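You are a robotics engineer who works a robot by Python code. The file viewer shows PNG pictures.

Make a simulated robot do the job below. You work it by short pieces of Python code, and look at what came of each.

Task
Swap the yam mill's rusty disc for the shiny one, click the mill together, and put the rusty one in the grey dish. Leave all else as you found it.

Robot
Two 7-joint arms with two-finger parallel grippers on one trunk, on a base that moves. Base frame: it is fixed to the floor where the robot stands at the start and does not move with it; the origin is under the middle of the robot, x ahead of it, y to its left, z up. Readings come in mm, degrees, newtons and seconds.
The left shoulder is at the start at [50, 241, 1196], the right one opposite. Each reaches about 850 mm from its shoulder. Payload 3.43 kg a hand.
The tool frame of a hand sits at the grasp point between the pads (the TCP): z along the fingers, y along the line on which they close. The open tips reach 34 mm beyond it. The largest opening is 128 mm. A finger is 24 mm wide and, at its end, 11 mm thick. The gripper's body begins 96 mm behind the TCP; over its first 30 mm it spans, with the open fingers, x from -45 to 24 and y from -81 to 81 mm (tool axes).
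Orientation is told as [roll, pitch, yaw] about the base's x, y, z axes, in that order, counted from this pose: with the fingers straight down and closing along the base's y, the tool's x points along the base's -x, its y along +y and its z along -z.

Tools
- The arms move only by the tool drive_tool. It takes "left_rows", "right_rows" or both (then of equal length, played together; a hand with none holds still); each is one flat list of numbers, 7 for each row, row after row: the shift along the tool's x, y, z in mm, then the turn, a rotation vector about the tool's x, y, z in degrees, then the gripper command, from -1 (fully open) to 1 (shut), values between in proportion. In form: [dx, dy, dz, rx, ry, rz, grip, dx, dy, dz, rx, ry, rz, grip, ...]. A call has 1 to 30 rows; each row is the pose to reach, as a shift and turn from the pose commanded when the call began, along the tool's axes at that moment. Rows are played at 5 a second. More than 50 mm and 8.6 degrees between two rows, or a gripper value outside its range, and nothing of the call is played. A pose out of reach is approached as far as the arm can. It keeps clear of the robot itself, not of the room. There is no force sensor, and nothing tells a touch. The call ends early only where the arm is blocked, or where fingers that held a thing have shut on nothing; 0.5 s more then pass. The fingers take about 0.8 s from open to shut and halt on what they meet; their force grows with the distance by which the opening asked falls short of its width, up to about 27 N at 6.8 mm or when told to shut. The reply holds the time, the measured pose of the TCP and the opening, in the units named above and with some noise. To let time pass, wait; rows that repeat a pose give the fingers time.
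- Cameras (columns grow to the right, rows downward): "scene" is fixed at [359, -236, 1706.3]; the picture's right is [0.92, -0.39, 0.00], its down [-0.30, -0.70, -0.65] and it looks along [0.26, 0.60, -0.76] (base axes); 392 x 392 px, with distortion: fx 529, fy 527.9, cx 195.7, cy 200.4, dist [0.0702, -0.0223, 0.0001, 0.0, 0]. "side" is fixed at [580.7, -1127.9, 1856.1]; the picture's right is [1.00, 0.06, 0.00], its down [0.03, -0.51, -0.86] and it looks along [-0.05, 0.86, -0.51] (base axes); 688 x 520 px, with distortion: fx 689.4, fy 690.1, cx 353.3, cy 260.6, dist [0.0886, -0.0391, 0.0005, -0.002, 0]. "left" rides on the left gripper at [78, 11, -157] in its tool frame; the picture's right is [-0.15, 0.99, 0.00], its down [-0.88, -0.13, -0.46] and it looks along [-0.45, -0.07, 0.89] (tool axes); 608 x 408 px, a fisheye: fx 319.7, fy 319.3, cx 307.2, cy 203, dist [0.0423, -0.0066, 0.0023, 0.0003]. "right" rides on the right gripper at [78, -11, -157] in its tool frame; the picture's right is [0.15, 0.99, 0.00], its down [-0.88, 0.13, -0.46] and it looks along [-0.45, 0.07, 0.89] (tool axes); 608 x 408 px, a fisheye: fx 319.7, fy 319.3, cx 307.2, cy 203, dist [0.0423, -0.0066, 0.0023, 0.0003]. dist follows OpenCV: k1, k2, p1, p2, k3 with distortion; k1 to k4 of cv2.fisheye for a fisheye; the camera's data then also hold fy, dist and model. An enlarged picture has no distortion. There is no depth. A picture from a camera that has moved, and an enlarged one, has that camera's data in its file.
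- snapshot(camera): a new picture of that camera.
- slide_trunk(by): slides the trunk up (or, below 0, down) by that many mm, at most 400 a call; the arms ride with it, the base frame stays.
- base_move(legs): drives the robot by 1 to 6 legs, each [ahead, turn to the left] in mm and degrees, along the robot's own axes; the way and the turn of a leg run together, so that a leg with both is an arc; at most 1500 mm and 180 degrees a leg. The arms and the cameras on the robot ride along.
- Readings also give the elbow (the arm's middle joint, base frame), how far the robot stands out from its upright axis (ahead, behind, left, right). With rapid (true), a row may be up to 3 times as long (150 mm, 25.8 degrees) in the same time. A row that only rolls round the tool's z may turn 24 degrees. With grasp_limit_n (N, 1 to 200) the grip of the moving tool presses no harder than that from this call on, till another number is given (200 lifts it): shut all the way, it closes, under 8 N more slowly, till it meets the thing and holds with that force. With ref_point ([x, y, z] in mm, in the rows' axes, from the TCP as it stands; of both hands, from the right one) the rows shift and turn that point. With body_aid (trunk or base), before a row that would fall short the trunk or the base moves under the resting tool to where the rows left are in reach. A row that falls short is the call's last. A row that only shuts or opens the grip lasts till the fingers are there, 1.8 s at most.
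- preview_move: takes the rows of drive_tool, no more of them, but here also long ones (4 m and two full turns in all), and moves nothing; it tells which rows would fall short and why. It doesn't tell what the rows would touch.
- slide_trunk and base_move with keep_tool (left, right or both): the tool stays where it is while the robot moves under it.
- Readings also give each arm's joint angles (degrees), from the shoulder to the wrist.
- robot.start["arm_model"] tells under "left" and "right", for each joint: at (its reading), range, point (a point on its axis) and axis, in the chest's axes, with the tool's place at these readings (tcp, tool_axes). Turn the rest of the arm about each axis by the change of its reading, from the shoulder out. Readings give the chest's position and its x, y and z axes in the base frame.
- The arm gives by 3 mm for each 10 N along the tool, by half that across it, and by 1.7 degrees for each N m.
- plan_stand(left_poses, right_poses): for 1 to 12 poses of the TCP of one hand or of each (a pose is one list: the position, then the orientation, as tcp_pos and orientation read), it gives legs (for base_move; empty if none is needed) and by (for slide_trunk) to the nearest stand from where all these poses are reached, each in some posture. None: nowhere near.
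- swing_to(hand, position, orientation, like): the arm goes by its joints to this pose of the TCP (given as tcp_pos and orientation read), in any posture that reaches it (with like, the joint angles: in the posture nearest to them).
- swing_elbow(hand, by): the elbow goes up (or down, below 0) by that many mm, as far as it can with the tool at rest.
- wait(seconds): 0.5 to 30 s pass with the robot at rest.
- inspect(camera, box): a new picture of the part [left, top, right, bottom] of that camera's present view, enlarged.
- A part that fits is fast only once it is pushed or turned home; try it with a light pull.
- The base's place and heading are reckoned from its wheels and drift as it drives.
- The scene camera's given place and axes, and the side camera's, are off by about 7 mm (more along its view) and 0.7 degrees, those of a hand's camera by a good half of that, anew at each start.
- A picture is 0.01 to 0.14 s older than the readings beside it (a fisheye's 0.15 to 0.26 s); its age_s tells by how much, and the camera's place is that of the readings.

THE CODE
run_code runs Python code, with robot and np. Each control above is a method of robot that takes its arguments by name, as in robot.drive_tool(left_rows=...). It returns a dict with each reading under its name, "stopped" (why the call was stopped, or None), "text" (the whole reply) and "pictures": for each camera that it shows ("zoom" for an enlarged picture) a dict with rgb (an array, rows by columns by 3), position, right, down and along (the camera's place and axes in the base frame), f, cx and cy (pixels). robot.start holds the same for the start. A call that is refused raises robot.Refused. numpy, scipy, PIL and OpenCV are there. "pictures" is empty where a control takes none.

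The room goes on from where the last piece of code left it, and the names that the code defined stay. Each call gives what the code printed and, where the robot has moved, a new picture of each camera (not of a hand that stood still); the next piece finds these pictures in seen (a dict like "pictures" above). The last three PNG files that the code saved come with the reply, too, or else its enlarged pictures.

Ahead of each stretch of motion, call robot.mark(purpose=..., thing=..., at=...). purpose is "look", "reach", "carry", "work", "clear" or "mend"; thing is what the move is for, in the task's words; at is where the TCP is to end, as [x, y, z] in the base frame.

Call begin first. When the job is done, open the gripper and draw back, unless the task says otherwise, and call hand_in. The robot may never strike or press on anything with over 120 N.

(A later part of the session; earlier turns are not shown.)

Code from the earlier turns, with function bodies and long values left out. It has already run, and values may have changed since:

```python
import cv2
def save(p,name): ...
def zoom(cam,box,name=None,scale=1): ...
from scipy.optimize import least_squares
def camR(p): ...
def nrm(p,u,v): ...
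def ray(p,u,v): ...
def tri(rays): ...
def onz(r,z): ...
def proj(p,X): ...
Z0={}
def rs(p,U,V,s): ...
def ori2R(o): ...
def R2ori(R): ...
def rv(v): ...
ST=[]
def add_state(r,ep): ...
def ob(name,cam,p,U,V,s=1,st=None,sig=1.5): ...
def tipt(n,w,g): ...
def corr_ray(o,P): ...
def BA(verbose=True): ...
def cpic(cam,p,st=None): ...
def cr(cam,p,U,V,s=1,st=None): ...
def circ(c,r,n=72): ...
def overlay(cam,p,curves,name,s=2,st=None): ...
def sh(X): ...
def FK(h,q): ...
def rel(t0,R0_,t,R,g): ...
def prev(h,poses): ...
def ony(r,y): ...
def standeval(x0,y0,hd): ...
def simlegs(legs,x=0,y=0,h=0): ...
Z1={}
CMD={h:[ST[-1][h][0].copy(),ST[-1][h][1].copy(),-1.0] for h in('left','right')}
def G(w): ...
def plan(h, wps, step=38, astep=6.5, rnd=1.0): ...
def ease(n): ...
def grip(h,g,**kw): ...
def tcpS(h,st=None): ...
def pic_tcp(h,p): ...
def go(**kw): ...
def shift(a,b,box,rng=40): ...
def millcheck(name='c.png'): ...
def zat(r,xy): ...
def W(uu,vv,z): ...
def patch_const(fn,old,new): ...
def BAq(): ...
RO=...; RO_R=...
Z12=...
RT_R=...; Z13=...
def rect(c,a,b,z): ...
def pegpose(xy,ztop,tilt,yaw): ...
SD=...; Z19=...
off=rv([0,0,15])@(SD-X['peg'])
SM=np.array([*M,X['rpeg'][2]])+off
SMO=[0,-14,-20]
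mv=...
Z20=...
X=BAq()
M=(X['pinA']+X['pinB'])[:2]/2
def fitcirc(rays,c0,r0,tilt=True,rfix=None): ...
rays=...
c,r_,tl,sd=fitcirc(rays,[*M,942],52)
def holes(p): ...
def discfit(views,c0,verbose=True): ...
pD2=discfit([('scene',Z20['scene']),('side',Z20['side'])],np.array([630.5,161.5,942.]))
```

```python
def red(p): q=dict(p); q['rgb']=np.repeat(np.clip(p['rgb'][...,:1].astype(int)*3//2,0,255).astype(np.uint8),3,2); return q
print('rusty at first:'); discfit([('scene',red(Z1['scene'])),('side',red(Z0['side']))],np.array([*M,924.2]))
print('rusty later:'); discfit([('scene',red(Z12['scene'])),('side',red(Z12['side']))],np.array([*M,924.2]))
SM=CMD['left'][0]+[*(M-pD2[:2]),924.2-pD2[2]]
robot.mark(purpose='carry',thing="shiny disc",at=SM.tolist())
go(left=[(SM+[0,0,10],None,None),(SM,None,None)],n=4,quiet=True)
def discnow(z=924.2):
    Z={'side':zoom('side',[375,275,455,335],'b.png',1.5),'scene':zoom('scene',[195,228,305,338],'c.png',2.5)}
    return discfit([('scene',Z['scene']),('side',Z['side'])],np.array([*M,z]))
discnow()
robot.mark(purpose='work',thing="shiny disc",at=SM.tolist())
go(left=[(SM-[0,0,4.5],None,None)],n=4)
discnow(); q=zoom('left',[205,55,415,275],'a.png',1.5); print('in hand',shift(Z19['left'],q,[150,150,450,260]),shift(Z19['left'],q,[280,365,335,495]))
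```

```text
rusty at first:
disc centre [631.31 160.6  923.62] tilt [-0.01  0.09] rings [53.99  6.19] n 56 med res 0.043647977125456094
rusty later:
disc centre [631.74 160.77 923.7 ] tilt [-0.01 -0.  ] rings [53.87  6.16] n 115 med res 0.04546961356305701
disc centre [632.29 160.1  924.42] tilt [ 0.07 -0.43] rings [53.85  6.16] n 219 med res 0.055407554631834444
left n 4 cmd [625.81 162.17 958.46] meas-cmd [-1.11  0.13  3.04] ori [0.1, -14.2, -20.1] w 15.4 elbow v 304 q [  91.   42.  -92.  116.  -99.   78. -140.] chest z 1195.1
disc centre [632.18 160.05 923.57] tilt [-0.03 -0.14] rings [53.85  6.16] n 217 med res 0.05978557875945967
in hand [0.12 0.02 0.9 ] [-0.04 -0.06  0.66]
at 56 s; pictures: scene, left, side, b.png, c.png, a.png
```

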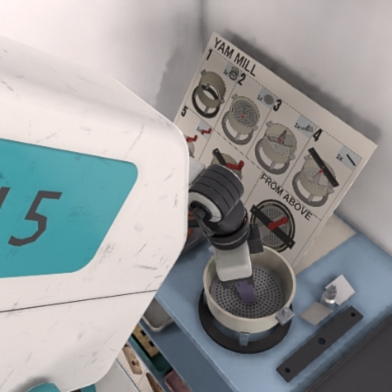

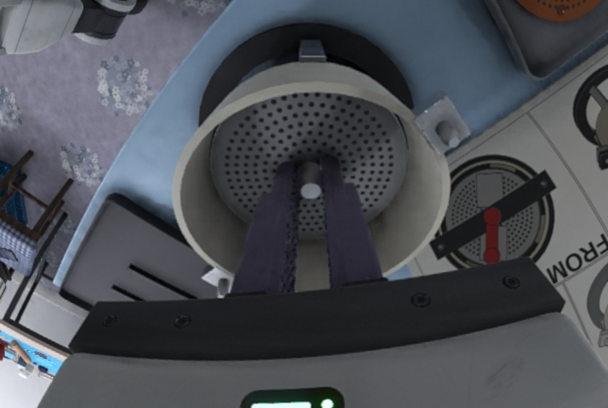

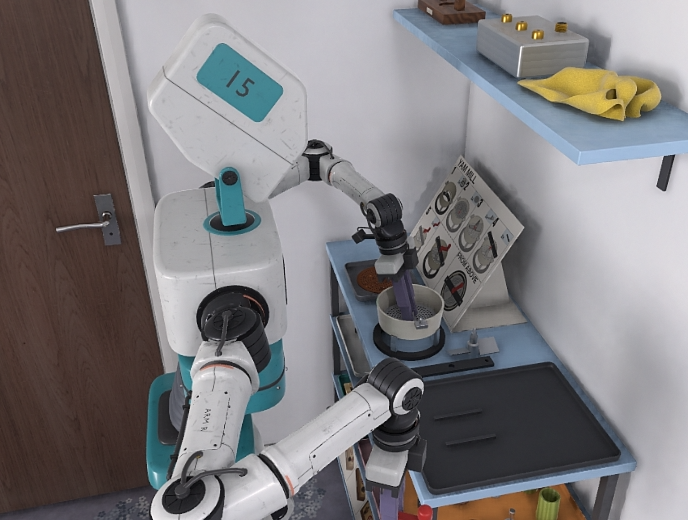

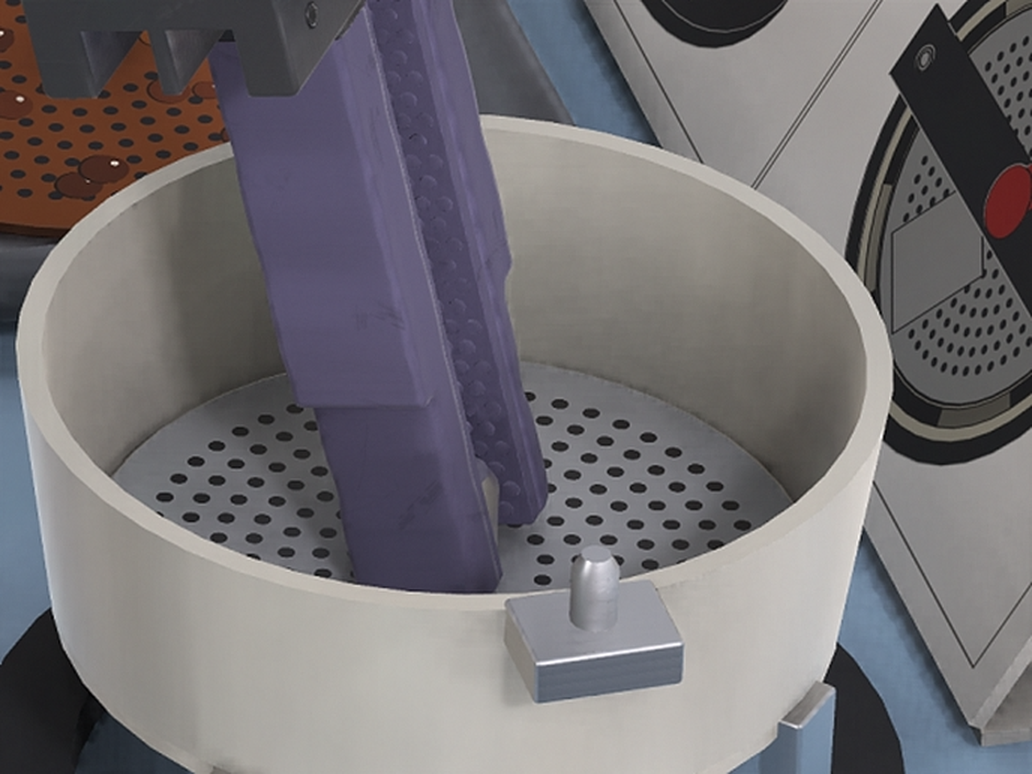

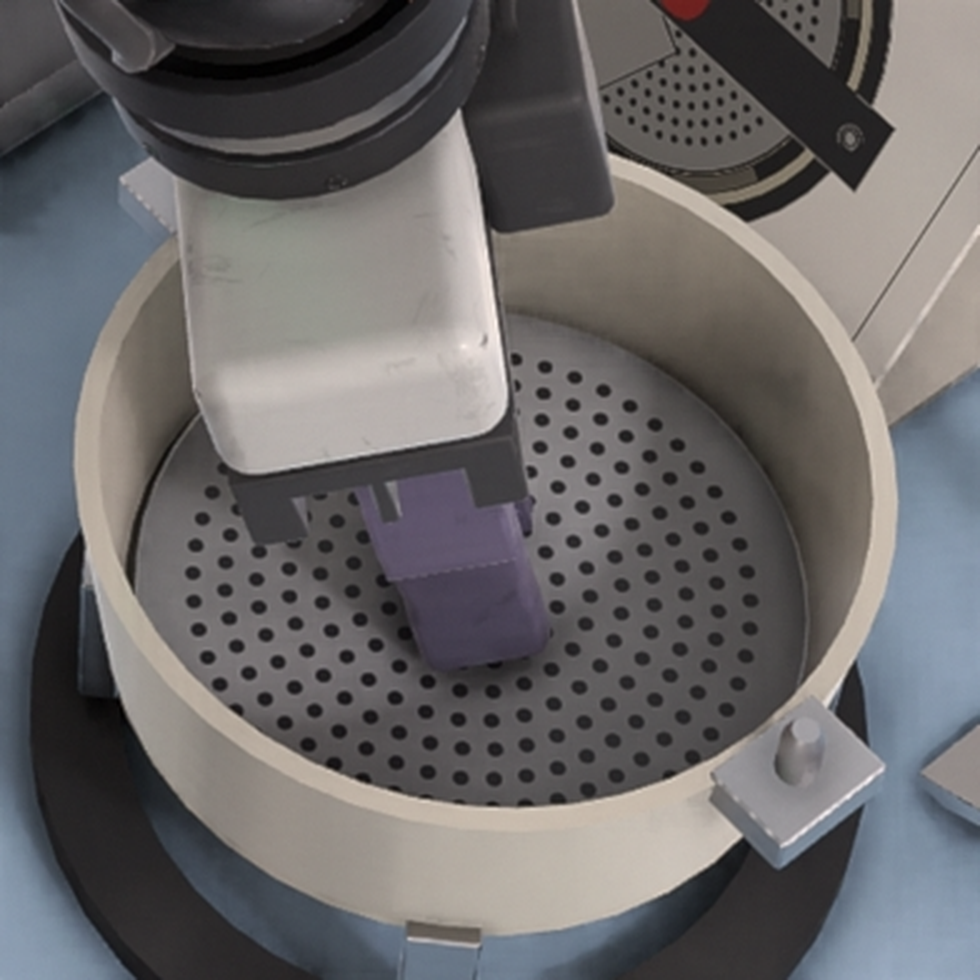

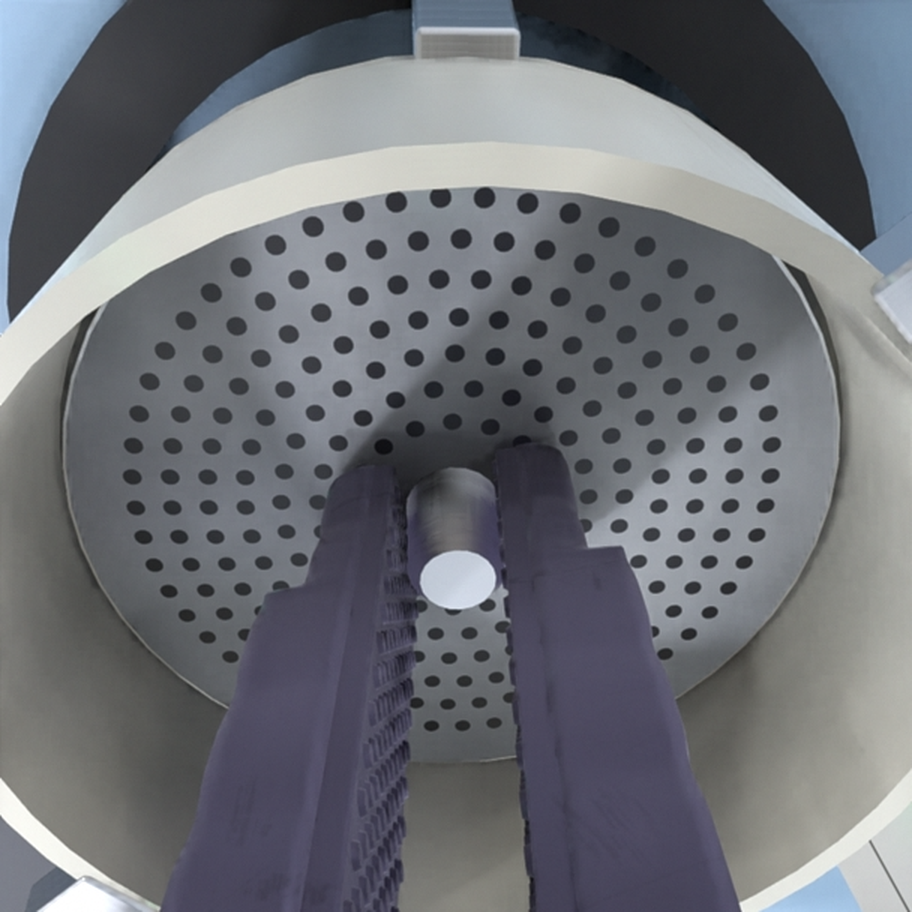

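```python
SM2=np.array([SM[0]-.6,SM[1]+.4,962.15])
robot.mark(purpose='work',thing="shiny disc",at=SM2.tolist())
go(left=[(SM2+[0,0,1.2],None,None)],n=3)
discnow();
```

```text
left n 3 cmd [625.21 162.57 963.35] meas-cmd [-1.91 -0.07 -1.25] ori [0.2, -14.1, -20.1] w 15.4 elbow v 302 q [  91.   42.  -92.  117.  -99.   78. -140.] chest z 1194.9
disc centre [630.72 160.7  924.37] tilt [ 0.11 -0.29] rings [53.86  6.16] n 217 med res 0.060901681818634756
at 56 s; pictures: scene, side, b.png, c.png
```

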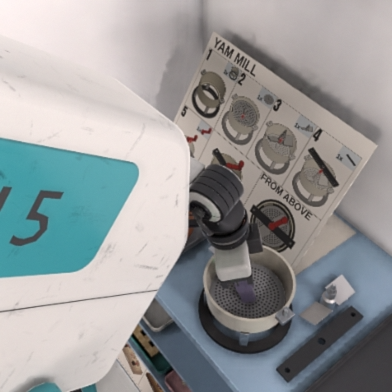

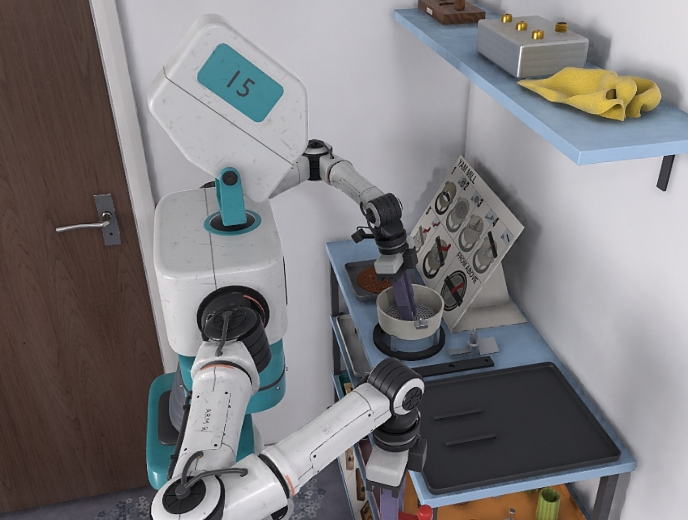

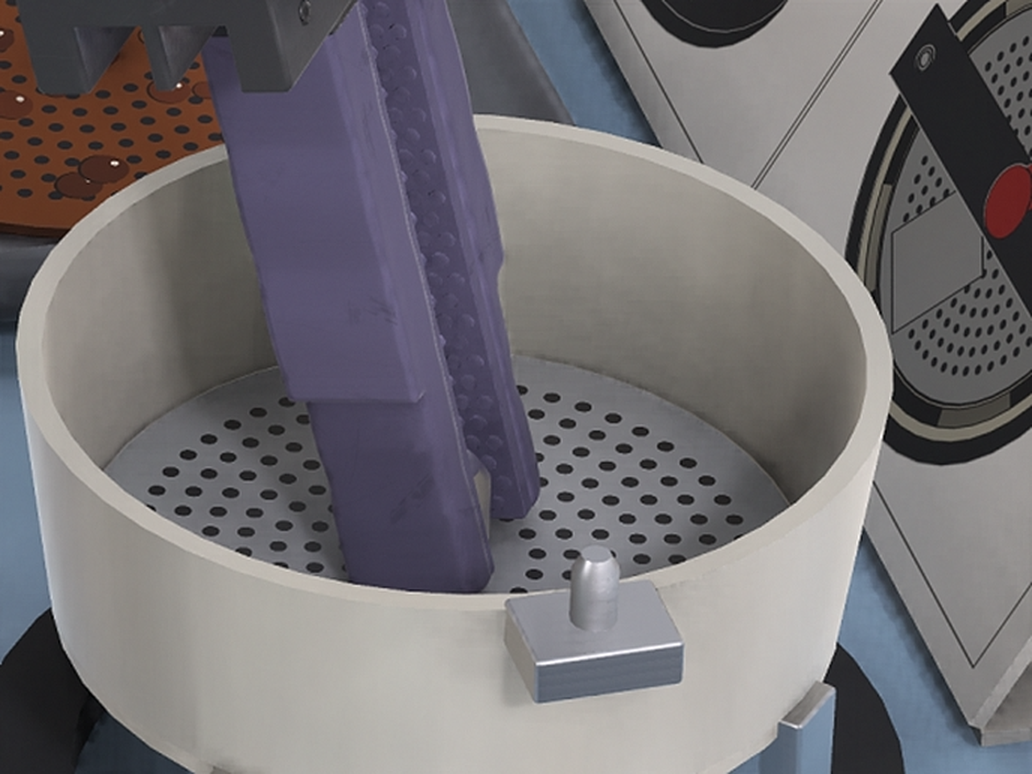

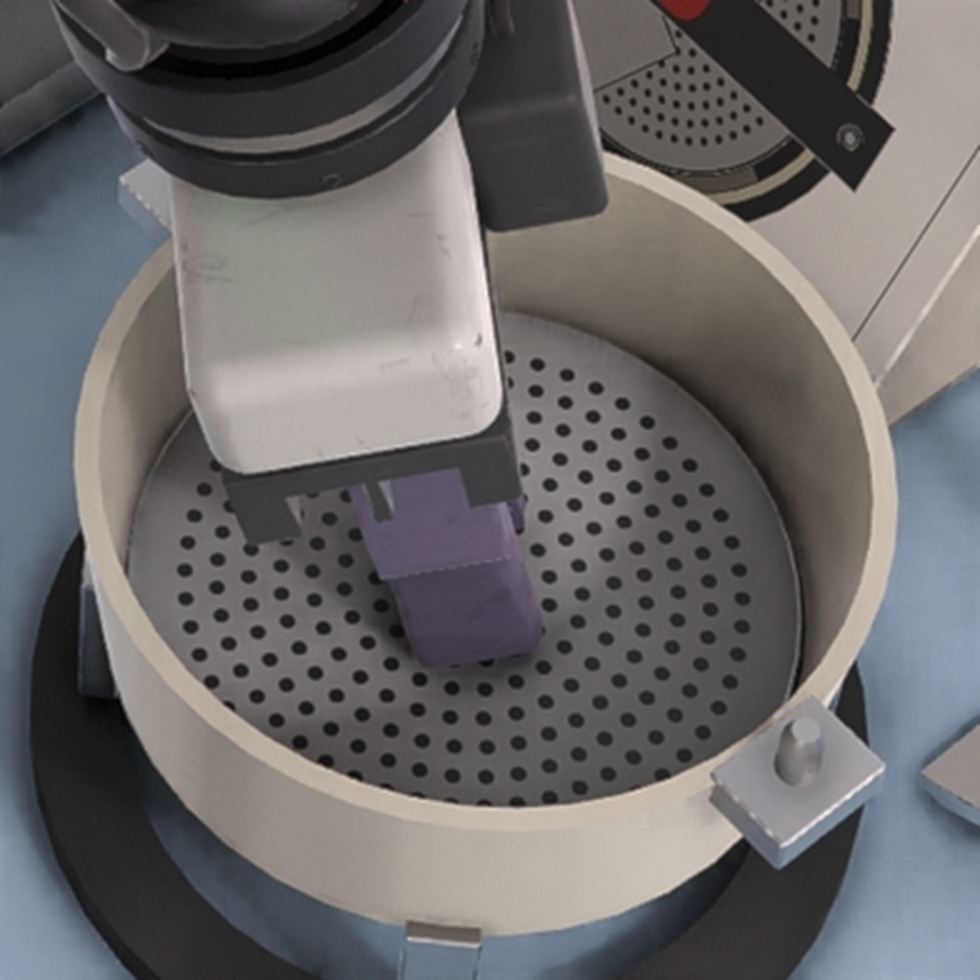

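```python
robot.mark(purpose='work',thing="shiny disc",at=SM2.tolist())
go(left=[(SM2+[0,0,9],None,None),(SM2-[0,0,7.5],None,None)],n=8,rnd=0.01)
pD=discnow(923.6); q=zoom('left',[205,55,415,275]); print('in hand',shift(Z19['left'],q,[150,150,450,260])); millcheck('a.png');
```

```text
left n 8 cmd [625.21 162.57 954.65] meas-cmd [-0.11 -2.07  5.45] ori [0.2, -14.3, -20.1] w 15.4 elbow v 307 q [  91.   42.  -92.  117.  -99.   78. -140.] chest z 1194.5
disc centre [631.65 159.58 923.61] tilt [-0.06 -0.09] rings [53.86  6.16] n 209 med res 0.055395045833186884
in hand [0.28 0.05 0.89]
mill shift px (0.35 mm each) [-0.01 -0.01  1.  ] [-0.01 -0.01  1.  ]
at 58 s; pictures: scene, side, b.png, c.png, a.png
```

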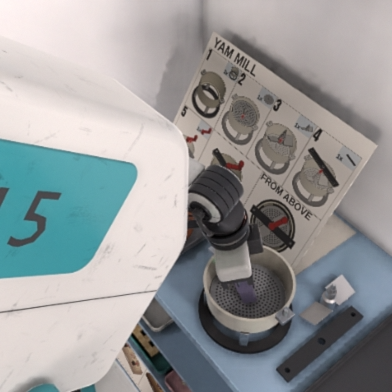

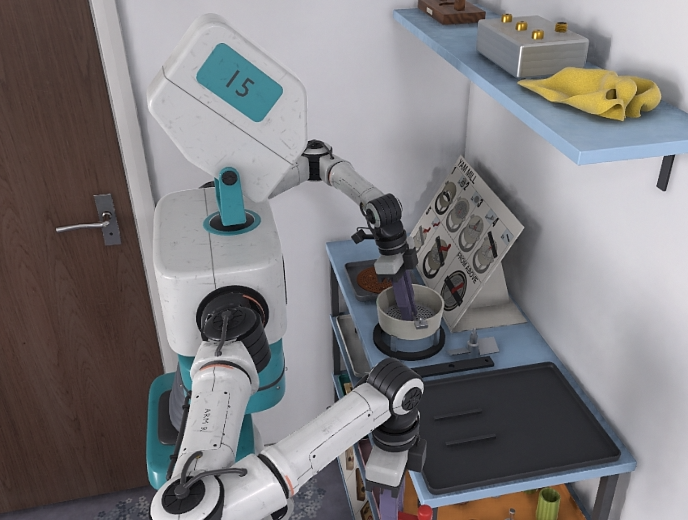

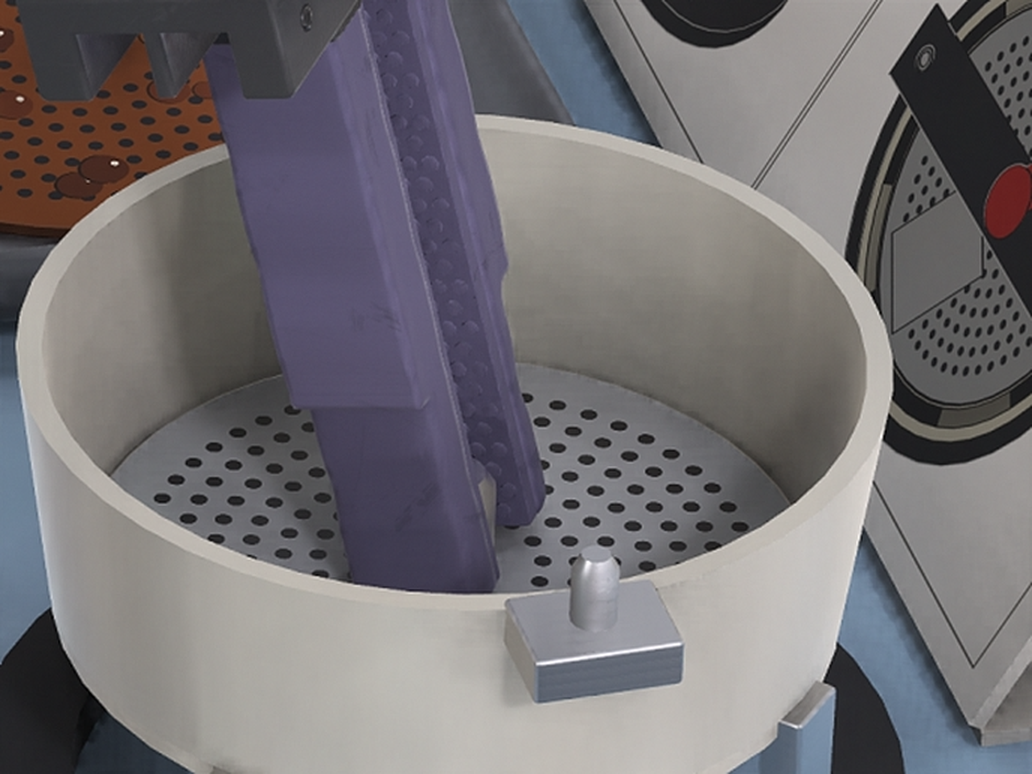

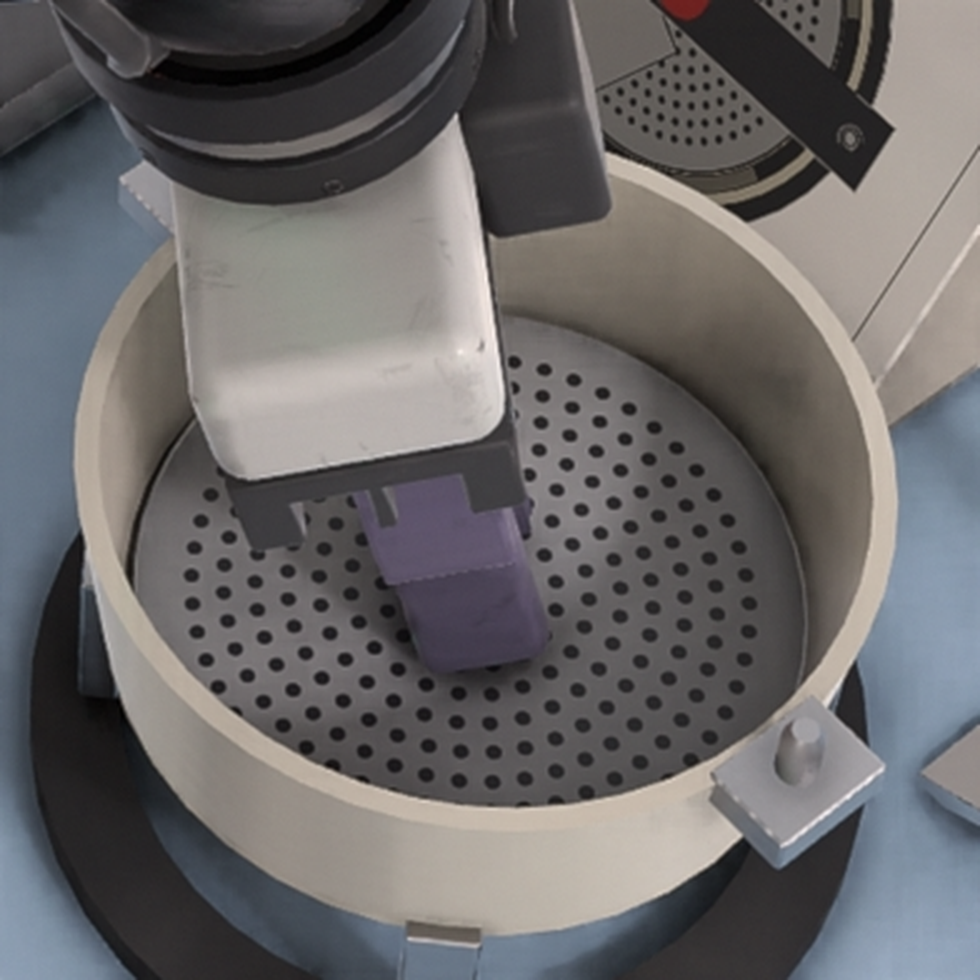

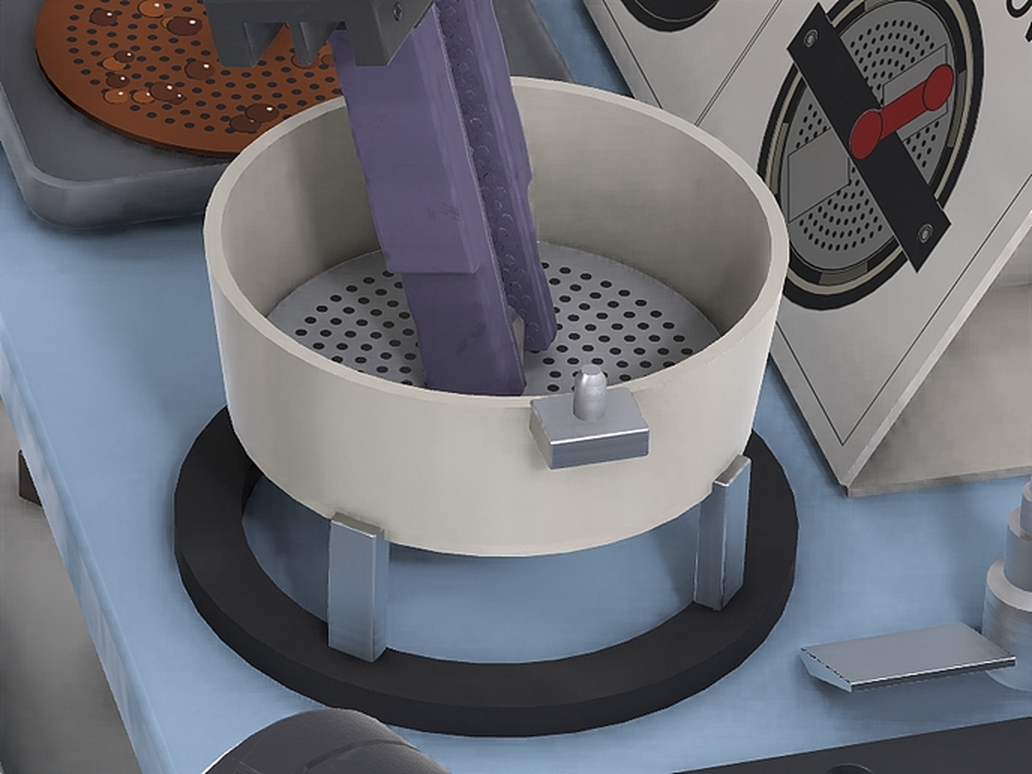

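```python
robot.mark(purpose='work',thing="shiny disc",at=SM2.tolist())
go(left=[(SM2+[.3,.1,.55],None,None)],n=3)
pD=discnow(923.6)
Z21={'side':zoom('side',[440,315,510,367],'a.png',1.5),'scene':zoom('scene',[295,265,365,335],'b.png',2.5)}
```

```text
left n 3 cmd [625.51 162.67 962.7 ] meas-cmd [-1.31 -1.77 -1.5 ] ori [0.2, -13.9, -20.2] w 15.4 elbow v 300 q [  91.   42.  -92.  117.  -99.   78. -140.] chest z 1192.8
disc centre [631.2  159.98 924.43] tilt [ 0.25 -0.31] rings [53.85  6.16] n 217 med res 0.05464102071916699
at 59 s; pictures: scene, side, c.png, a.png, b.png
```

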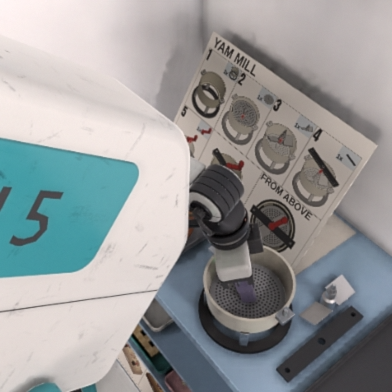

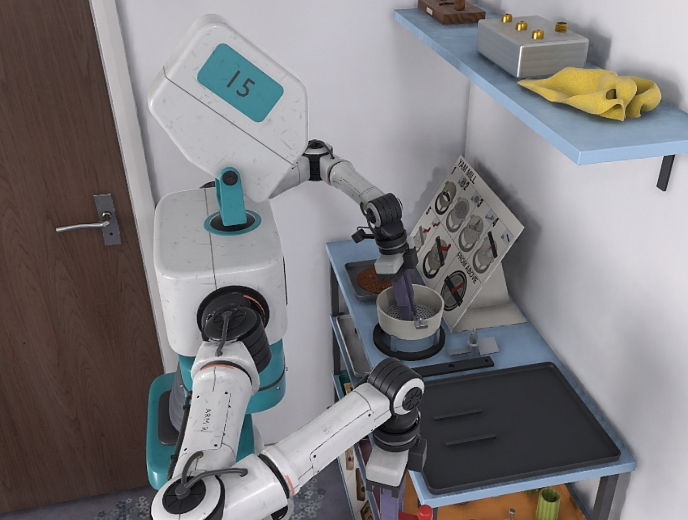

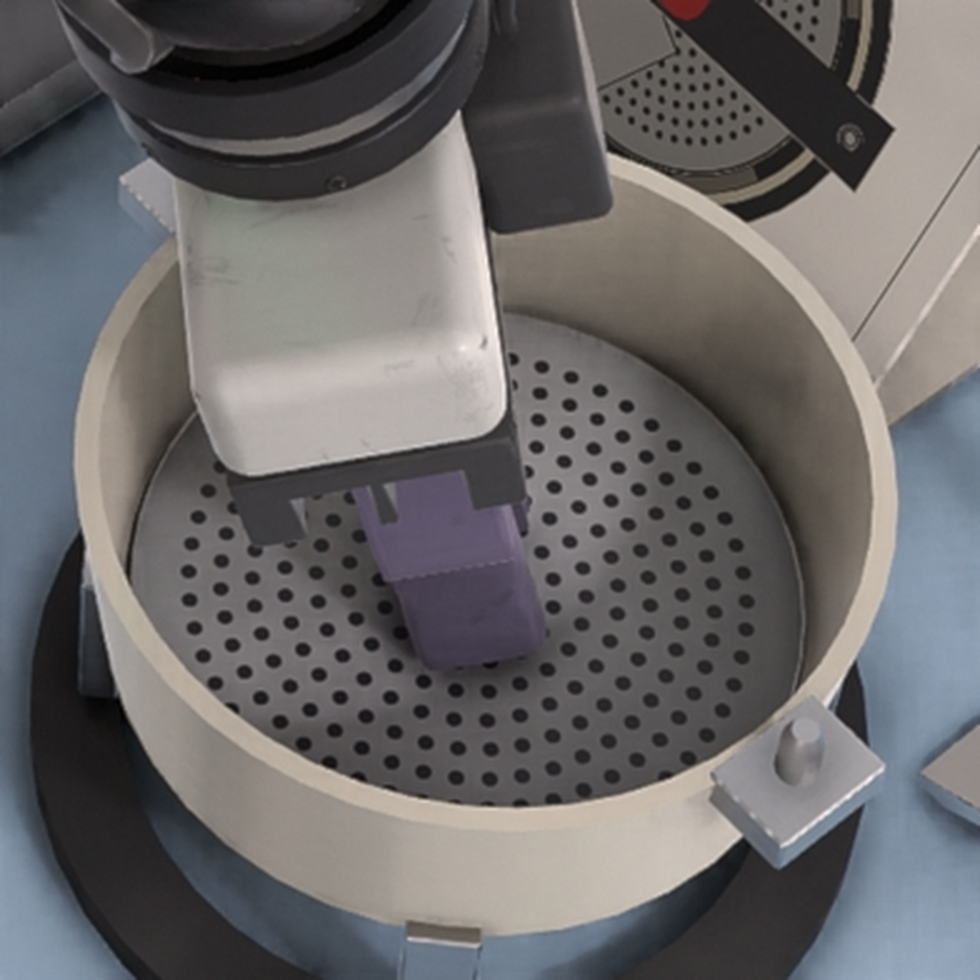

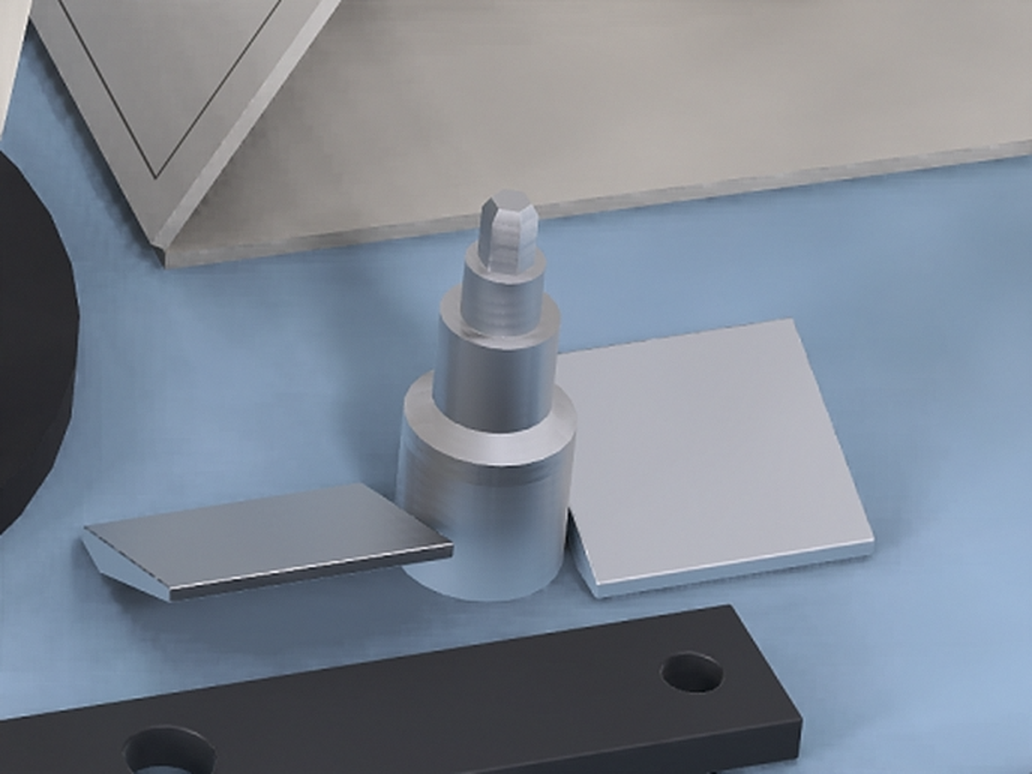

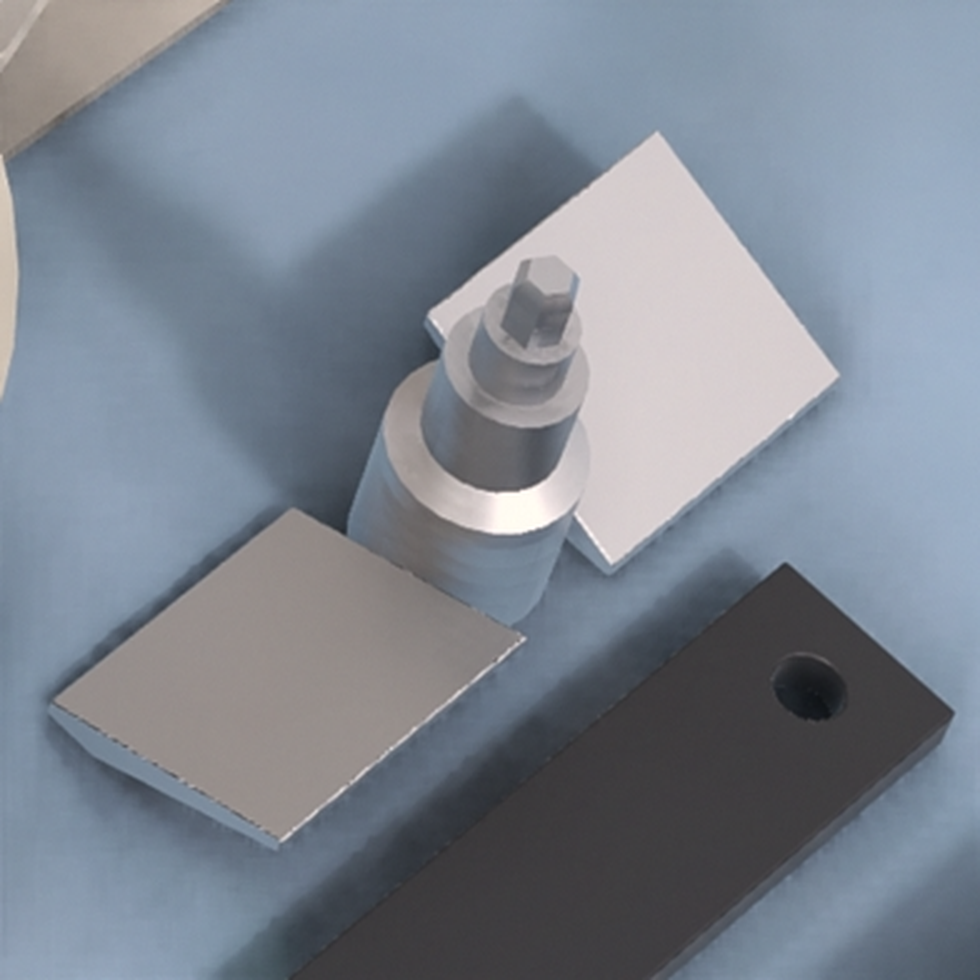

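```python
hexT,res=tri([cr('side',Z21['side'],510,200,1.5),cr('scene',Z21['scene'],549,277,2.5)]); print('rotor tip',hexT,res)
robot.mark(purpose='clear',thing="shiny disc",at=(SM2+[0,0,70]).tolist())
go(left=[(CMD['left'][0]-[0,-.3,1.0],None,G(34))],n=1,quiet=True); print(ST[-1]['left'][2])
RT2=np.array([*(hexT[:2]+[.2,.8]),hexT[2]+0.5])
if ST[-1]['left'][2]>25:
    robot.mark(purpose='reach',thing="the yam mill's rotor",at=RT2.tolist())
    go(left=[(SM2+[0,0,70],[0,-11,-14],G(36)),(RT2+[0,0,92],RT_R,None),(RT2+[0,0,18],None,None)])
    pD=discnow(923.6)
    Z22={'left':zoom('left',[215,65,405,265],'a.png',1.5),'st':len(ST)-1}
```

```text
rotor tip [773.43 113.3  934.62] [0.33 0.33]
34.2
left n 10 cmd [773.63 114.1  953.12] meas-cmd [-1.73 -0.    0.78] ori [0.2, 0.1, 15.5] w 34.2 elbow v 117 q [  90.    5.  -92.   55.  -88.   89. -130.] chest z 1192.9
disc centre [631.53 159.89 923.62] tilt [-0.06 -0.07] rings [53.85  6.16] n 321 med res 0.05184436449656715
at 62 s; pictures: scene, left, side, b.png, c.png, a.png
```

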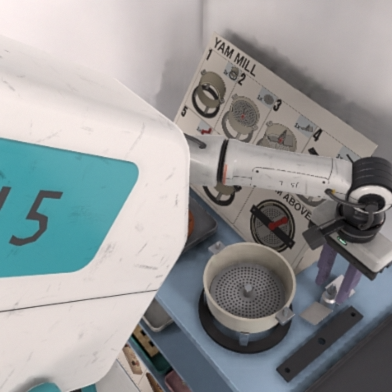

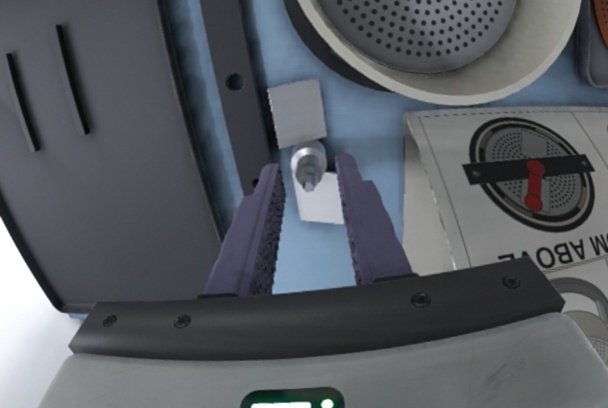

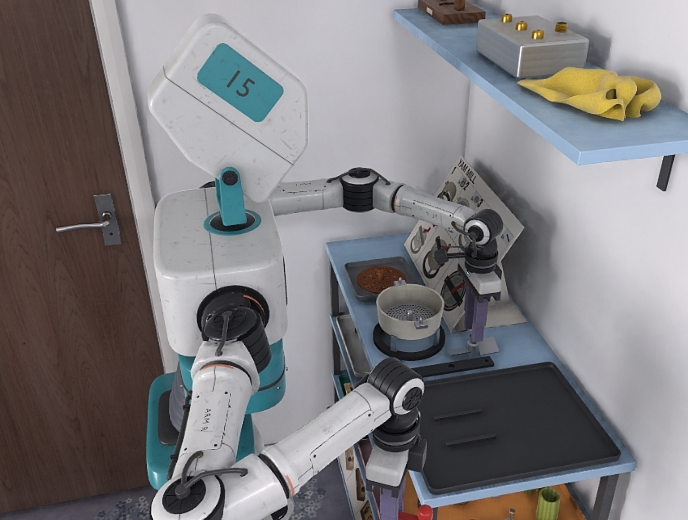

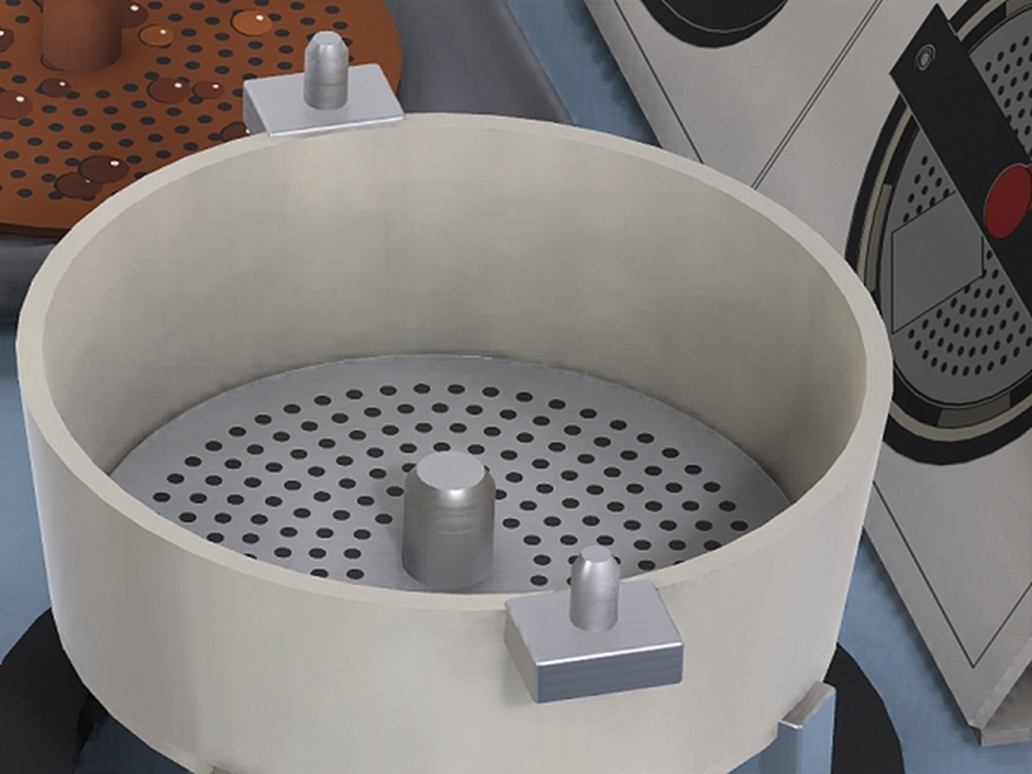

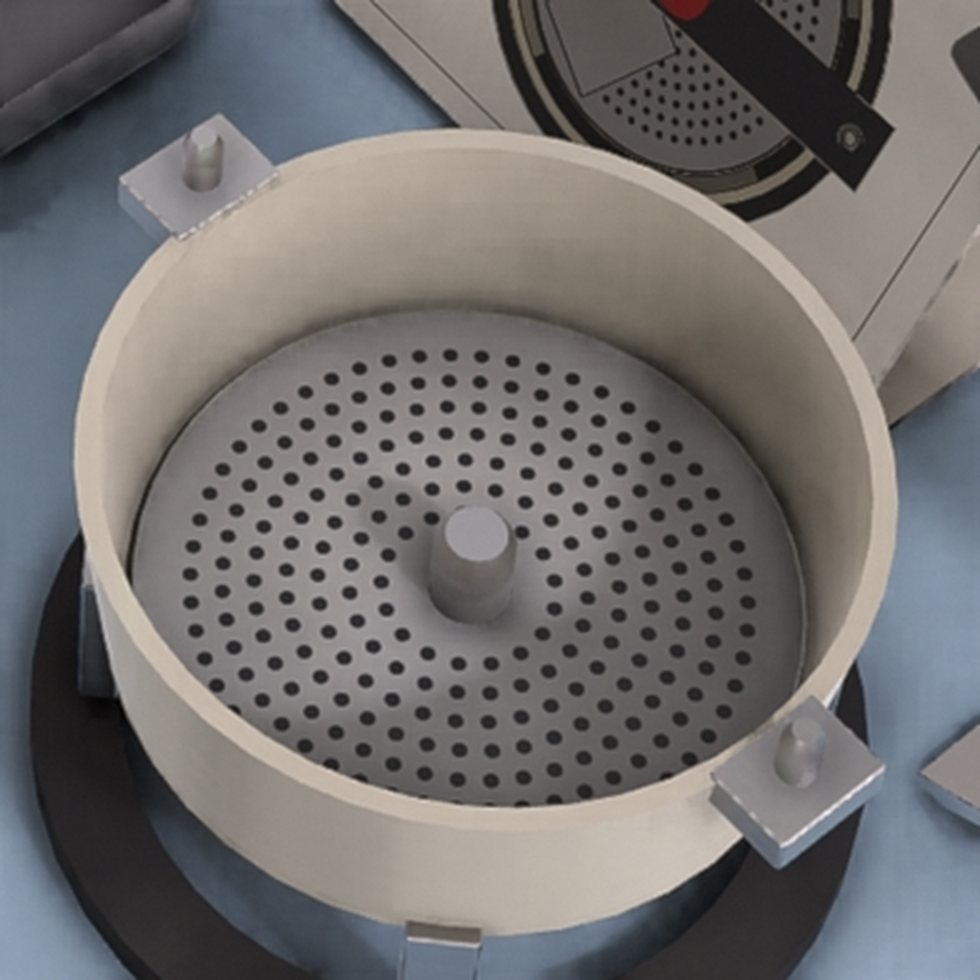

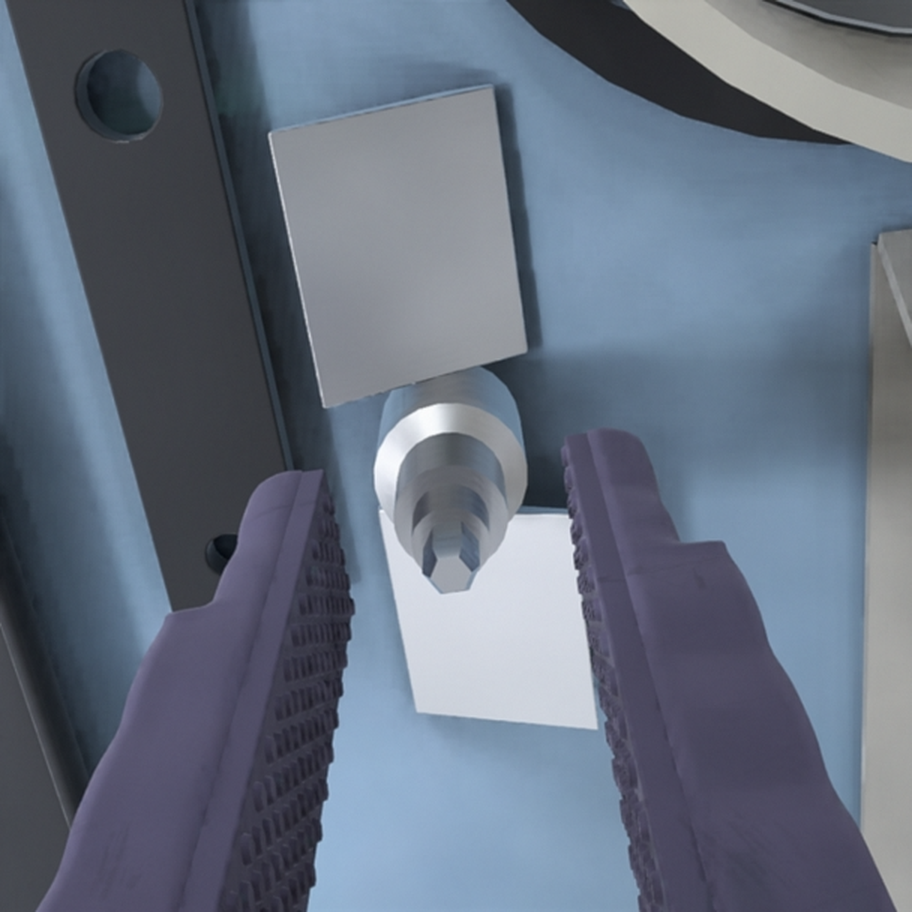

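```python
robot.mark(purpose='reach',thing="the yam mill's rotor",at=RT2.tolist())
go(left=[(RT2,None,G(29))],n=4)
grip('left',1)
q=zoom('left',[215,65,405,265]); ih=shift(Z13['left'],q,[165,45,370,290],12); print('in hand vs before',ih)
RO2=np.array([*(pD[:2]+RT2[:2]-hexT[:2]),X['hex0'][2]+RT2[2]-hexT[2]]); print(RO2,RO)
mv=dict(left=[(RT2+[0,0,131],None,None),(RO2+[0,0,80],RO_R,None),(RO2+[0,0,26],None,None)])
if 15<ST[-1]['left'][2]<19 and np.abs(ih[:2]).max()<8 and go(**mv,preview=True,step=34):
    robot.mark(purpose='carry',thing="the yam mill's rotor",at=RO2.tolist())
    go(**mv,step=34)
    Z23={'left':zoom('left',[215,65,405,265],'a.png',1.5),'side':zoom('side',[380,275,445,325],'b.png',1.5),'scene':zoom('scene',[195,228,305,338],'c.png',2.5),'st':len(ST)-1}
```

```text
left n 4 cmd [773.63 114.1  935.12] meas-cmd [-1.53 -0.8  -0.82] ori [0.2, 0.2, 15.6] w 29.0 elbow v 118 q [  89.    4.  -93.   54.  -89.   87. -130.] chest z 1192.9
left n 1 cmd [773.63 114.1  935.12] meas-cmd [-1.43 -1.2  -0.72] ori [0.2, 0.2, 15.6] w 17.3 elbow v 115 q [  89.    4.  -93.   54.  -89.   87. -130.] chest z 1192.9
in hand vs before [-1.45 -0.7   0.93]
[631.73 160.69 990.  ] [631.9  161.26 990.3 ]
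12 rows: every row is in reach
left n 12 cmd [ 631.73  160.69 1016.  ] meas-cmd [-2.33 -1.99 -1.1 ] ori [0.1, -0.1, -14.9] w 17.3 elbow v 260 q [  96.   31.  -87.  101.  -84.   95. -140.] chest z 1195.2
at 67 s; pictures: scene, left, side, a.png, b.png, c.png
```

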